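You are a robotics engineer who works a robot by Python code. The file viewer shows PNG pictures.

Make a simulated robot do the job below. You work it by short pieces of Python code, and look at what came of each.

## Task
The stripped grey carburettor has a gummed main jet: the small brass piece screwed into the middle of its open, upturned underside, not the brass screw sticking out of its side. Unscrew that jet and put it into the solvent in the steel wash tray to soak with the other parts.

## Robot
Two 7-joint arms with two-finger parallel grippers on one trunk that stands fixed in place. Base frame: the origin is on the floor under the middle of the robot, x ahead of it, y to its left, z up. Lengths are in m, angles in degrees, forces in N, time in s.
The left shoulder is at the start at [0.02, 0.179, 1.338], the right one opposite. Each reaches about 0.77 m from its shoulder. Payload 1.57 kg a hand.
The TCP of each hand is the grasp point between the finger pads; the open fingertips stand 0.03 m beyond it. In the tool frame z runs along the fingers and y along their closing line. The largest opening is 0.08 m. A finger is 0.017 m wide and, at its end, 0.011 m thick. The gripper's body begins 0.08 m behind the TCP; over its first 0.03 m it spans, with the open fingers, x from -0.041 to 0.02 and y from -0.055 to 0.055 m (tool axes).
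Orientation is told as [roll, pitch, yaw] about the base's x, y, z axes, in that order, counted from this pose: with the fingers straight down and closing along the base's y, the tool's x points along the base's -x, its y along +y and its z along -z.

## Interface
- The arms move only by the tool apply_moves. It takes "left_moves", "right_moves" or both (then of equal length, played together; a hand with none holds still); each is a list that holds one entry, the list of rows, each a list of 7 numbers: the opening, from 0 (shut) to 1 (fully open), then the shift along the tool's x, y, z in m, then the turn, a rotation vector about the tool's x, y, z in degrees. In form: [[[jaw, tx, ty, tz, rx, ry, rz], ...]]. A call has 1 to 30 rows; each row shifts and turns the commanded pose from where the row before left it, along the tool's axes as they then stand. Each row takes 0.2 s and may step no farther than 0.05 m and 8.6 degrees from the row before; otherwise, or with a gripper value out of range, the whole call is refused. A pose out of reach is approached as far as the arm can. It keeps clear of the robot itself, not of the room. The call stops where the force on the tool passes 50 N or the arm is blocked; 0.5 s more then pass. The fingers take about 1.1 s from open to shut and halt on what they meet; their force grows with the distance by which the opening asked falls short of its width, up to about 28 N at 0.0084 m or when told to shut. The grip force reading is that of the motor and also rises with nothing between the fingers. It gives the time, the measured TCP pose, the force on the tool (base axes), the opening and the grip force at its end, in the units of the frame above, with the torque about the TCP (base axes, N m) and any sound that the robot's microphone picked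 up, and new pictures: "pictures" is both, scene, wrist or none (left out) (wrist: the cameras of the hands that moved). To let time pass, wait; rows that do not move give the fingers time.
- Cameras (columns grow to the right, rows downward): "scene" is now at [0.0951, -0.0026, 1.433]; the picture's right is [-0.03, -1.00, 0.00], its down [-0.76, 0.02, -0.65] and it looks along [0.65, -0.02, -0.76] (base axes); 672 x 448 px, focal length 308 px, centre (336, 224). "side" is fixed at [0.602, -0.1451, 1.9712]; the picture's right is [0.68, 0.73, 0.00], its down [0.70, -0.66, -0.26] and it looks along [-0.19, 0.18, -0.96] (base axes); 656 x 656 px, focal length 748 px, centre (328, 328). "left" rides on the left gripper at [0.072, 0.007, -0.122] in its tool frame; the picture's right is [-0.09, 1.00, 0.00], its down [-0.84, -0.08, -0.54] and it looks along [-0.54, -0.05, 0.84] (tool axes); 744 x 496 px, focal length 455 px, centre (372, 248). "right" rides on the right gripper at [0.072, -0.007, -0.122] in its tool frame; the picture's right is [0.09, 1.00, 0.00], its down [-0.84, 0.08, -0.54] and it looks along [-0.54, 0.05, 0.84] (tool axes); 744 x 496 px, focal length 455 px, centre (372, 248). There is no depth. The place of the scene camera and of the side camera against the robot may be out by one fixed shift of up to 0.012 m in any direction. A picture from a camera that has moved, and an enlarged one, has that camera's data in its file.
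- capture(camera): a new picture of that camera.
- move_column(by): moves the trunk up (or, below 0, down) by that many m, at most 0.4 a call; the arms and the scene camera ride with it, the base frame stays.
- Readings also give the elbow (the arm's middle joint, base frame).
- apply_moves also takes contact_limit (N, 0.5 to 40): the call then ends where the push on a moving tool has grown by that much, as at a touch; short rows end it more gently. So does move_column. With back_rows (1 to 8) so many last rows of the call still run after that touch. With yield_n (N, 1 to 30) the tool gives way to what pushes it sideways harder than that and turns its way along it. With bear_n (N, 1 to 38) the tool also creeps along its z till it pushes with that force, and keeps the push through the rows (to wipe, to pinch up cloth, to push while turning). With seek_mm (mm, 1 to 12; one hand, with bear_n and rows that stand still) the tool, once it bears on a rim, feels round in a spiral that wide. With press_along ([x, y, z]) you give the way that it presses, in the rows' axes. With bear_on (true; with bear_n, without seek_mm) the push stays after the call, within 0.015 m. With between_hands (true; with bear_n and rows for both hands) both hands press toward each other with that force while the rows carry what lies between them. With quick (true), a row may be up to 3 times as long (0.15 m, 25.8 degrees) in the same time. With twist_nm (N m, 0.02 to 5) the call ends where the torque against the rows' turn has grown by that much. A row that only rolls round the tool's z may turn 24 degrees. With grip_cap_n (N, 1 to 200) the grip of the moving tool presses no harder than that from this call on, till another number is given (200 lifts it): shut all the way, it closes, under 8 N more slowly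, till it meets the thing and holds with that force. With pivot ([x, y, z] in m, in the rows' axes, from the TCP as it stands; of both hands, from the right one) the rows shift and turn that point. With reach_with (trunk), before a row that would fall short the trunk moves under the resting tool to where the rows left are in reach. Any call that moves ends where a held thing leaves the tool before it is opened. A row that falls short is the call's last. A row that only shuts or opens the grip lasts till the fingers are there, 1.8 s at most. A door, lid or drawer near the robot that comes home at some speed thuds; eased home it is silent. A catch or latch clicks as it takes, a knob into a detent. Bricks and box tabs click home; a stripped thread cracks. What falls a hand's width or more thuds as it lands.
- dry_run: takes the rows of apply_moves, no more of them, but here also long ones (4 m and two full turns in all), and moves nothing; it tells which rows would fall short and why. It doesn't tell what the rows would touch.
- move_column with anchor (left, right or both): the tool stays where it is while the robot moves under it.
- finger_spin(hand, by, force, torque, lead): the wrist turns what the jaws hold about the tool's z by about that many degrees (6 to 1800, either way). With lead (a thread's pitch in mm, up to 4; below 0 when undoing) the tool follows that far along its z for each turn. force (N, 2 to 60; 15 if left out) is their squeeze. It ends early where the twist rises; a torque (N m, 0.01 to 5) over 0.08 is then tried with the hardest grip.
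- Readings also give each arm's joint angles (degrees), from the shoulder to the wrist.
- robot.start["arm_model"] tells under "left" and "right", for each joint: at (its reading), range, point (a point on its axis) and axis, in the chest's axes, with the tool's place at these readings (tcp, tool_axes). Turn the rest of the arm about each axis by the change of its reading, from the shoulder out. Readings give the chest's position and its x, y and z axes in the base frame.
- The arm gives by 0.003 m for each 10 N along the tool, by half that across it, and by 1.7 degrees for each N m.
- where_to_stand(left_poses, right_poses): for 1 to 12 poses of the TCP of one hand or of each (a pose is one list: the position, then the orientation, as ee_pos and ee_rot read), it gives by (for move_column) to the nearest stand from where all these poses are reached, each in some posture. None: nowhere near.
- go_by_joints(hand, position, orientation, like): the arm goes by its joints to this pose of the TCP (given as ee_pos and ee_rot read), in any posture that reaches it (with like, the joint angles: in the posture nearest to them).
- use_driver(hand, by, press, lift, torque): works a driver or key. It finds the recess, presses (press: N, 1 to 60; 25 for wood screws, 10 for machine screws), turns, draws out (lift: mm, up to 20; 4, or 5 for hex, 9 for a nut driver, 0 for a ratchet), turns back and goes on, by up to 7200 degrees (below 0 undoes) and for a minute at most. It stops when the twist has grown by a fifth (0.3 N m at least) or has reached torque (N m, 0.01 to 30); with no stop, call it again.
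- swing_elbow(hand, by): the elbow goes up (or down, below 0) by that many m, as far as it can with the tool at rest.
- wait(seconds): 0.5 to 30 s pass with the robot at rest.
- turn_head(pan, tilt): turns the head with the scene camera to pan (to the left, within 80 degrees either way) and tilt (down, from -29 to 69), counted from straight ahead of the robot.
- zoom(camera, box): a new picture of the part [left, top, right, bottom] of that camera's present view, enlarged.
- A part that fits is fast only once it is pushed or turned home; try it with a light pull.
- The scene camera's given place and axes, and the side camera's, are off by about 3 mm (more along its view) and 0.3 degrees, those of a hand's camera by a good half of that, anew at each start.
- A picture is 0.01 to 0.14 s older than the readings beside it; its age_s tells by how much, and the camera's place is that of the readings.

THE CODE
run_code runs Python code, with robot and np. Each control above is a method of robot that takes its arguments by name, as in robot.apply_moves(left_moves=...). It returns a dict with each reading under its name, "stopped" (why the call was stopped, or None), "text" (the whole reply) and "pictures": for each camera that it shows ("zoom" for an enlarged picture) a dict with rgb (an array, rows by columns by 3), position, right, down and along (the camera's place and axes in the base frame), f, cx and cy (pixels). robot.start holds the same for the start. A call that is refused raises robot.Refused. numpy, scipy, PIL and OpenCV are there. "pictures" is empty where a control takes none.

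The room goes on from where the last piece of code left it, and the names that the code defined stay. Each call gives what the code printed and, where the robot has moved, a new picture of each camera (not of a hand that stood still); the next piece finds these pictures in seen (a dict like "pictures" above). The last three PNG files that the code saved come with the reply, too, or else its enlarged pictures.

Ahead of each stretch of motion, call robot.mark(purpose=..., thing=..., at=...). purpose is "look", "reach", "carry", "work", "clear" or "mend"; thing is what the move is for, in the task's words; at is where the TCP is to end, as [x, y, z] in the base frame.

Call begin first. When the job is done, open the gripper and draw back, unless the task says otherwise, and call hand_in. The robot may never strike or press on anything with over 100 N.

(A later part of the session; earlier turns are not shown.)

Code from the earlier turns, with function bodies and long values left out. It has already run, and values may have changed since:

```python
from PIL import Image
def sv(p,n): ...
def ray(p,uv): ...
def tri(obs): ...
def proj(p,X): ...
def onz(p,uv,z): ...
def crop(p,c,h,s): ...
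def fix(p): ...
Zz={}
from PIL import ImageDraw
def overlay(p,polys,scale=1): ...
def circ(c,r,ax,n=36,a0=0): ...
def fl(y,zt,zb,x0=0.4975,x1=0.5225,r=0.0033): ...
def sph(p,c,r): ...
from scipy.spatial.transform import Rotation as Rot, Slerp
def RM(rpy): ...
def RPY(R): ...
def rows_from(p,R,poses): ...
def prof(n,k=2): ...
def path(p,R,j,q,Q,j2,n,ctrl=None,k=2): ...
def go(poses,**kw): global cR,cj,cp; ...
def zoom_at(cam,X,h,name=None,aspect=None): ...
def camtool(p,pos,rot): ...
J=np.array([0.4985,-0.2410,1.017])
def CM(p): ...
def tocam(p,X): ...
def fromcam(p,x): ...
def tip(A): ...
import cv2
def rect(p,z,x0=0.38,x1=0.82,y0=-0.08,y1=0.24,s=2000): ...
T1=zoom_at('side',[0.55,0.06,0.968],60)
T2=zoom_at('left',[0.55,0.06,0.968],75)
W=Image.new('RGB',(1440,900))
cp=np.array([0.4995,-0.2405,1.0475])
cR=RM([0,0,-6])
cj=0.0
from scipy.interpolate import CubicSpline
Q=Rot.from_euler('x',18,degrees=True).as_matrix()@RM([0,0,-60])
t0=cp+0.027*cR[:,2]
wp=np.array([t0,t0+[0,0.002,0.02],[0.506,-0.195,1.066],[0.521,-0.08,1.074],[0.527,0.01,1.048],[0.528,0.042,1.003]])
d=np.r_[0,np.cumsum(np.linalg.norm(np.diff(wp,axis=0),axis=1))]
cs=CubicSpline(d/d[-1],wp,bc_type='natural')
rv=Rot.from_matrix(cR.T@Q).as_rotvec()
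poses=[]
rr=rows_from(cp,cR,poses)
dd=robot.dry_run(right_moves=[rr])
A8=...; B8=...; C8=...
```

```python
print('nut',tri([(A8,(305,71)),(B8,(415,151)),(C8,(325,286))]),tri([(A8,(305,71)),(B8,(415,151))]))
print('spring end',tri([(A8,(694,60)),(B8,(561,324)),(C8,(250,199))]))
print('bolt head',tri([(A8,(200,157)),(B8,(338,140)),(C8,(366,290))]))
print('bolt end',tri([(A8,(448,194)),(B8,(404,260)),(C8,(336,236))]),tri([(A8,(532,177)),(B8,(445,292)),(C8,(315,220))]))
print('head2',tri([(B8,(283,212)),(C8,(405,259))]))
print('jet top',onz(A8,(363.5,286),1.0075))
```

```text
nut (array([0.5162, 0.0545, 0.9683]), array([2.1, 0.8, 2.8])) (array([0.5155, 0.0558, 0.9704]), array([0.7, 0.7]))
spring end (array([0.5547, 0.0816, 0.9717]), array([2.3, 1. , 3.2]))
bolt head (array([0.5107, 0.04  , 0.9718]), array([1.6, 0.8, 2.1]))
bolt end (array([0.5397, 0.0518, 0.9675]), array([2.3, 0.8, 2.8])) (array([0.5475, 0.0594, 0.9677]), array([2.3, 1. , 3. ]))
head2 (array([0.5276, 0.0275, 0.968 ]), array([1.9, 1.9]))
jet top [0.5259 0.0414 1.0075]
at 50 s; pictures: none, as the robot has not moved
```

```python
dlt=np.array([0.5285,0.0475,0.9800])-tip(A8)[0]
r=go(path(cp,cR,0,cp+dlt,cR,0,6,k=1),contact_limit=2.5)
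A9=zoom_at('right',cp+0.03*cR[:,2],70);print(tip(A9))
if r['right_grip_width']>0.004 and tip(A9)[0][2]<0.987:
    robot.mark(purpose='clear',thing='main jet',at=[0.50,-0.10,1.14])
    r=go([(cp,cR,0.17),(cp,cR,0.17)])
A10=zoom_at('right',cp+0.03*cR[:,2],70,'a.png');B10=zoom_at('left',[0.528,0.046,0.975],50,'b.png');C10=zoom_at('scene',[0.528,0.046,0.975],37,'c.png')
```

```text
clock: 51.9
left_ee_pos: [0.4009, 0.0194, 1.2396]
left_ee_rot: [0.1, 0.0, -0.1]
left_ft_force: [0.0, 0.7, 0.2]
left_torque: [0.04, 0.02, -0.01]
left_grip_width: 0.08
left_grip_force: 0.2
left_joint angles: [95.2, 20.7, -74.7, 92.6, -84.2, 106.8, -106.6]
left_elbow: [0.3002, 0.2562, 1.3692]
right_ee_pos: [0.529, 0.0388, 1.0036]
right_ee_rot: [9.4, 15.9, -58.5]
right_ft_force: [0.1, -0.6, -0.1]
right_torque: [0.0, -0.02, -0.01]
right_grip_width: 0.006
right_grip_force: 17.2
right_joint angles: [72.0, 1.6, -79.0, 37.7, -93.5, 71.8, -88.1]
right_elbow: [0.2993, -0.1602, 1.2531]
right joints allow a turn about the tool's z of: [260.0, -80.0]
trunk travel left (down, up): [-0.389, 0.181]
chest position: [0.0011, 0.001, 1.3358]
chest axes: [[1.0, 0.0, 0.0], [0.0, 1.0, 0.0], [0.0, 0.0, 1.0]]
head pan, tilt: [-1.7, 49.6]
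cmd [0.5304 0.0386 1.0039] [  9.2276  15.5225 -58.7397]
(array([0.5276, 0.0469, 0.9794]), np.float64(-58.64502294142982))
clock: 52.7
left_ee_pos: [0.4009, 0.0194, 1.2396]
left_ee_rot: [0.1, 0.0, -0.1]
left_ft_force: [0.5, 0.5, -0.9]
left_mean force: [0.07, -0.39, 0.24]
left_torque: [0.0, -0.01, -0.03]
left_grip_width: 0.08
left_grip_force: 0.0
left_joint angles: [95.2, 20.7, -74.7, 92.6, -84.2, 106.8, -106.6]
left_elbow: [0.3002, 0.2562, 1.3692]
right_ee_pos: [0.5289, 0.0388, 1.0036]
right_ee_rot: [9.4, 15.8, -58.5]
right_ft_force: [0.2, -0.5, 0.4]
right_mean force: [-0.14, -0.14, -0.09]
right_torque: [0.01, 0.0, -0.03]
right_grip_width: 0.0139
right_grip_force: 0.0
right_joint angles: [72.0, 1.6, -79.1, 37.7, -93.5, 71.7, -88.0]
right_elbow: [0.2961, -0.1611, 1.2532]
right joints allow a turn about the tool's z of: [260.0, -80.0]
trunk travel left (down, up): [-0.389, 0.181]
chest position: [0.0011, 0.001, 1.3358]
chest axes: [[1.0, 0.0, 0.0], [0.0, 1.0, 0.0], [0.0, 0.0, 1.0]]
head pan, tilt: [-1.7, 49.6]
cmd [0.5304 0.0386 1.0039] [  9.2276  15.5225 -58.7397]
at 53 s; pictures: scene, right, side, a.png, b.png, c.png
```

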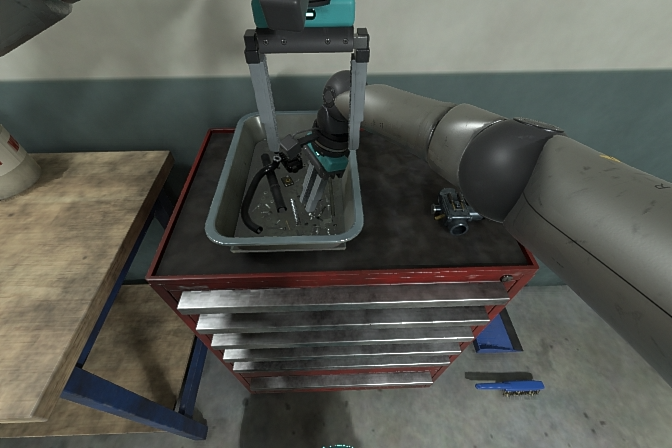

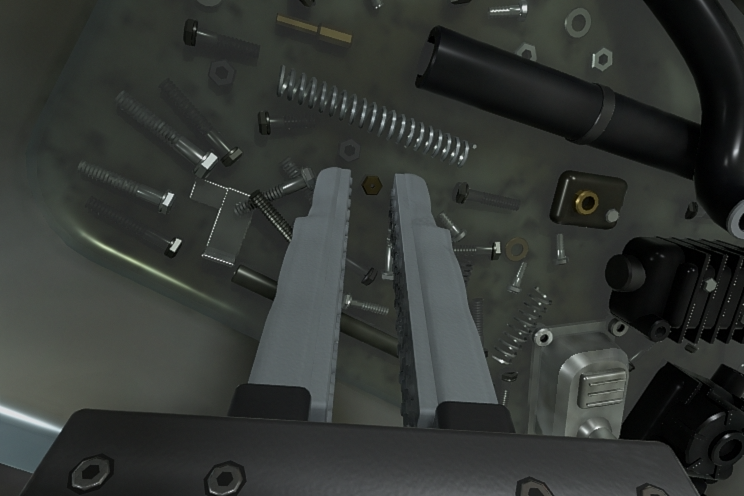

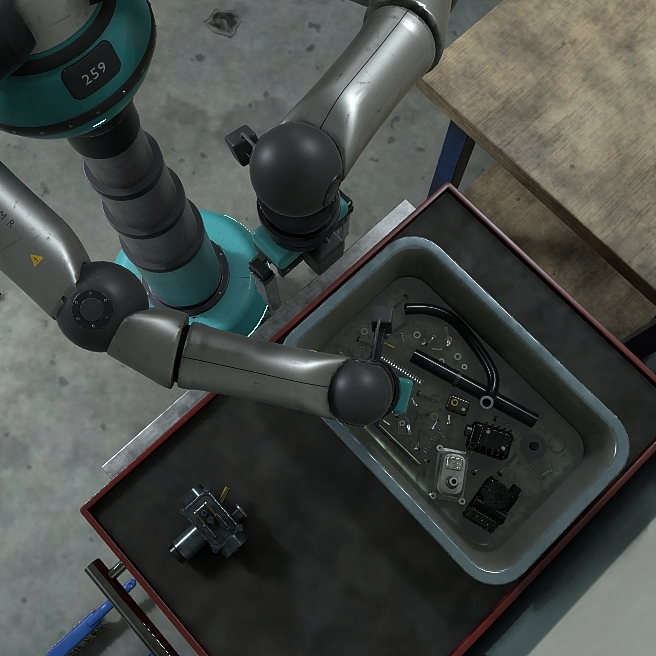

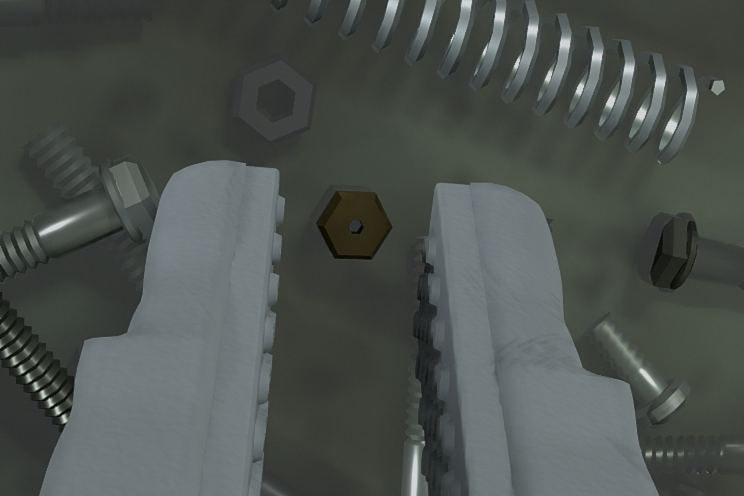

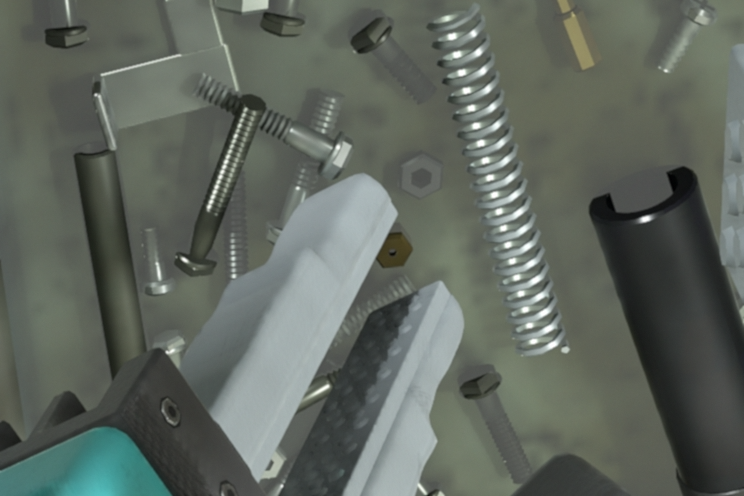

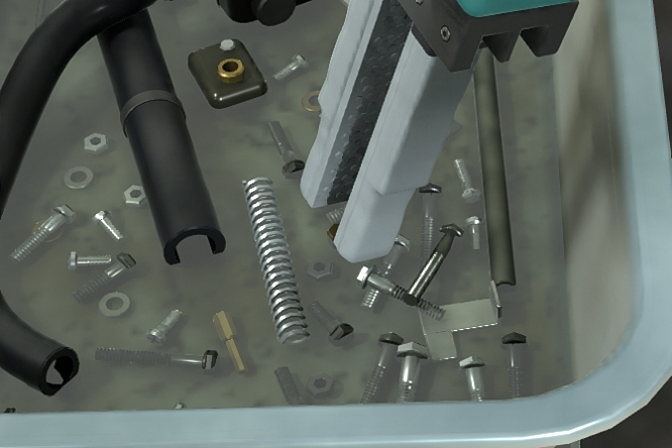

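```python
poses=path(cp,cR,cj,[0.50,-0.12,1.14],Rot.from_euler('x',6,degrees=True).as_matrix()@RM([0,0,-55]),1.0,12,ctrl=[cp+[0,-0.02,0.11]])
poses=[(p,R,float(np.clip(0.17+(i-3)*0.83/7,0.17,1))) for i,(p,R,j) in enumerate(poses)]
dd=robot.dry_run(right_moves=[rows_from(cp,cR,poses)]);print(dd['text'])
if 'every row' in dd['text']:
    robot.mark(purpose='clear',thing='main jet',at=[0.50,-0.12,1.14])
    r=go(poses,grip_cap_n=200)
B11=zoom_at('left',[0.528,0.046,0.97],41);C11=zoom_at('scene',[0.528,0.046,0.97],25);S11=zoom_at('side',[0.528,0.046,0.97],40);A11=zoom_at('right',[0.528,0.046,0.97],41) if 40<proj(robot.capture(camera='right')['pictures']['right'],[0.528,0.046,0.97])[1] else None
W=Image.new('RGB',(1416,1152));W.paste(Image.fromarray(B11['rgb']),(0,0));W.paste(Image.fromarray(C11['rgb']),(744,0));W.paste(Image.fromarray(S11['rgb']),(0,496))
K=robot.zoom(camera='side',box=[155,470,265,580])['pictures']['zoom'];W.paste(Image.fromarray(K['rgb']),(744,496));W.save('fin.png')
K2=zoom_at('scene',J,35,'c.png')
```

```text
every row is in reach
clock: 55.5
left_ee_pos: [0.4009, 0.0194, 1.2396]
left_ee_rot: [0.1, 0.0, 0.0]
left_ft_force: [0.7, 0.1, 0.4]
left_torque: [0.0, 0.03, -0.01]
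left_grip_width: 0.08
left_grip_force: 0.0
left_joint angles: [95.2, 20.7, -74.7, 92.6, -84.2, 106.8, -106.6]
left_elbow: [0.3002, 0.2562, 1.3692]
right_ee_pos: [0.4997, -0.1185, 1.1398]
right_ee_rot: [3.8, 5.2, -54.6]
right_ft_force: [0.4, 1.7, 0.0]
right_torque: [0.0, -0.01, 0.01]
right_grip_width: 0.0802
right_grip_force: 0.0
right_joint angles: [85.3, 30.7, -79.2, 74.1, -91.6, 92.6, -82.2]
right_elbow: [0.2837, -0.3059, 1.3187]
right joints allow a turn about the tool's z of: [250.0, -90.0]
trunk travel left (down, up): [-0.389, 0.181]
chest position: [0.001, 0.0009, 1.3358]
chest axes: [[1.0, 0.0, 0.0], [0.0, 1.0, 0.0001], [0.0, -0.0001, 1.0]]
head pan, tilt: [-1.7, 49.6]
cmd [ 0.5  -0.12  1.14] [  3.4499   4.9119 -54.852 ]
at 56 s; pictures: scene, right, side, fin.png, c.png
```

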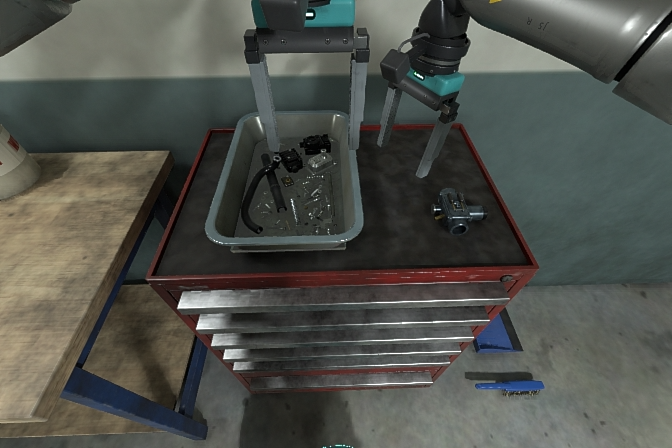

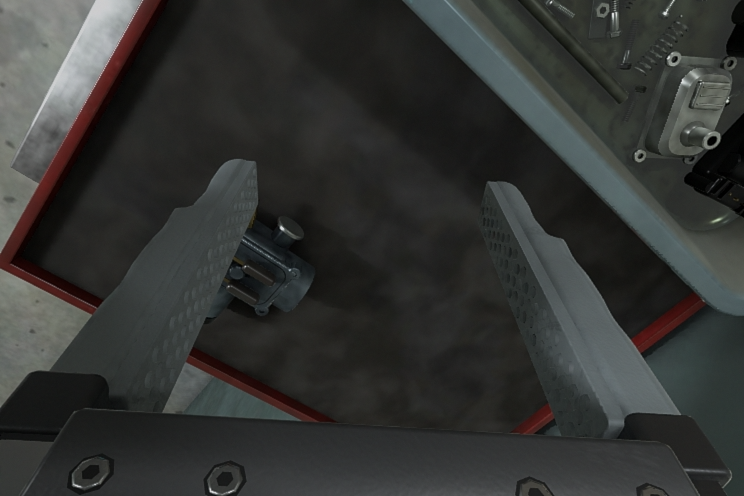

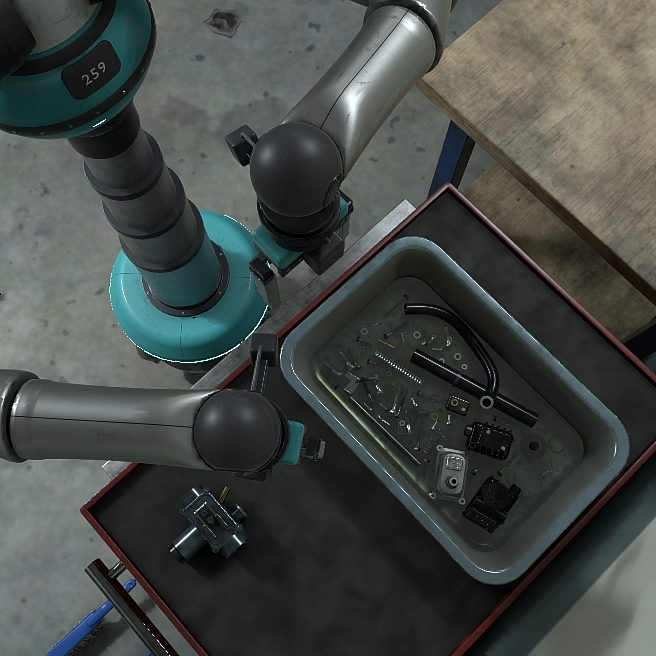

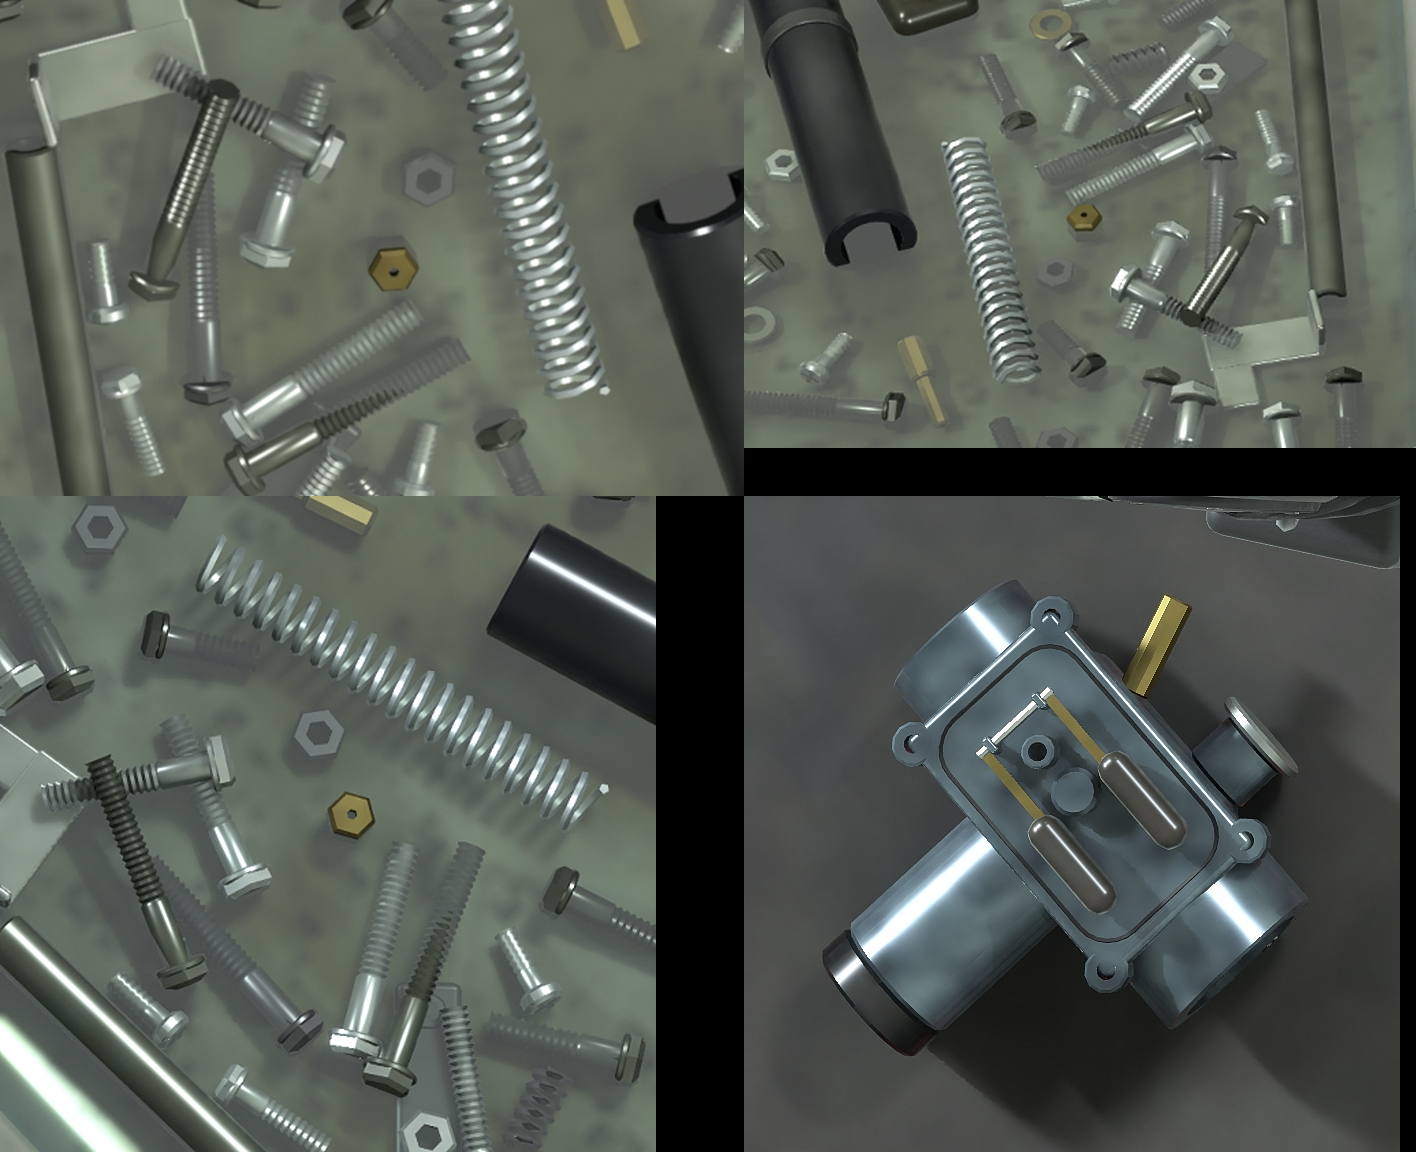

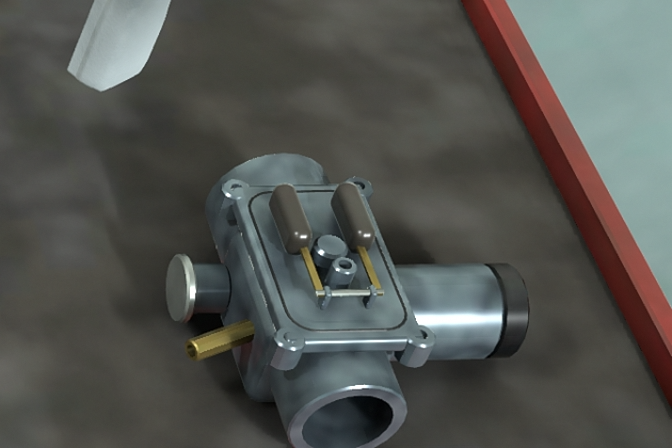

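Request:
hand_in()

```text
Handed in.
```

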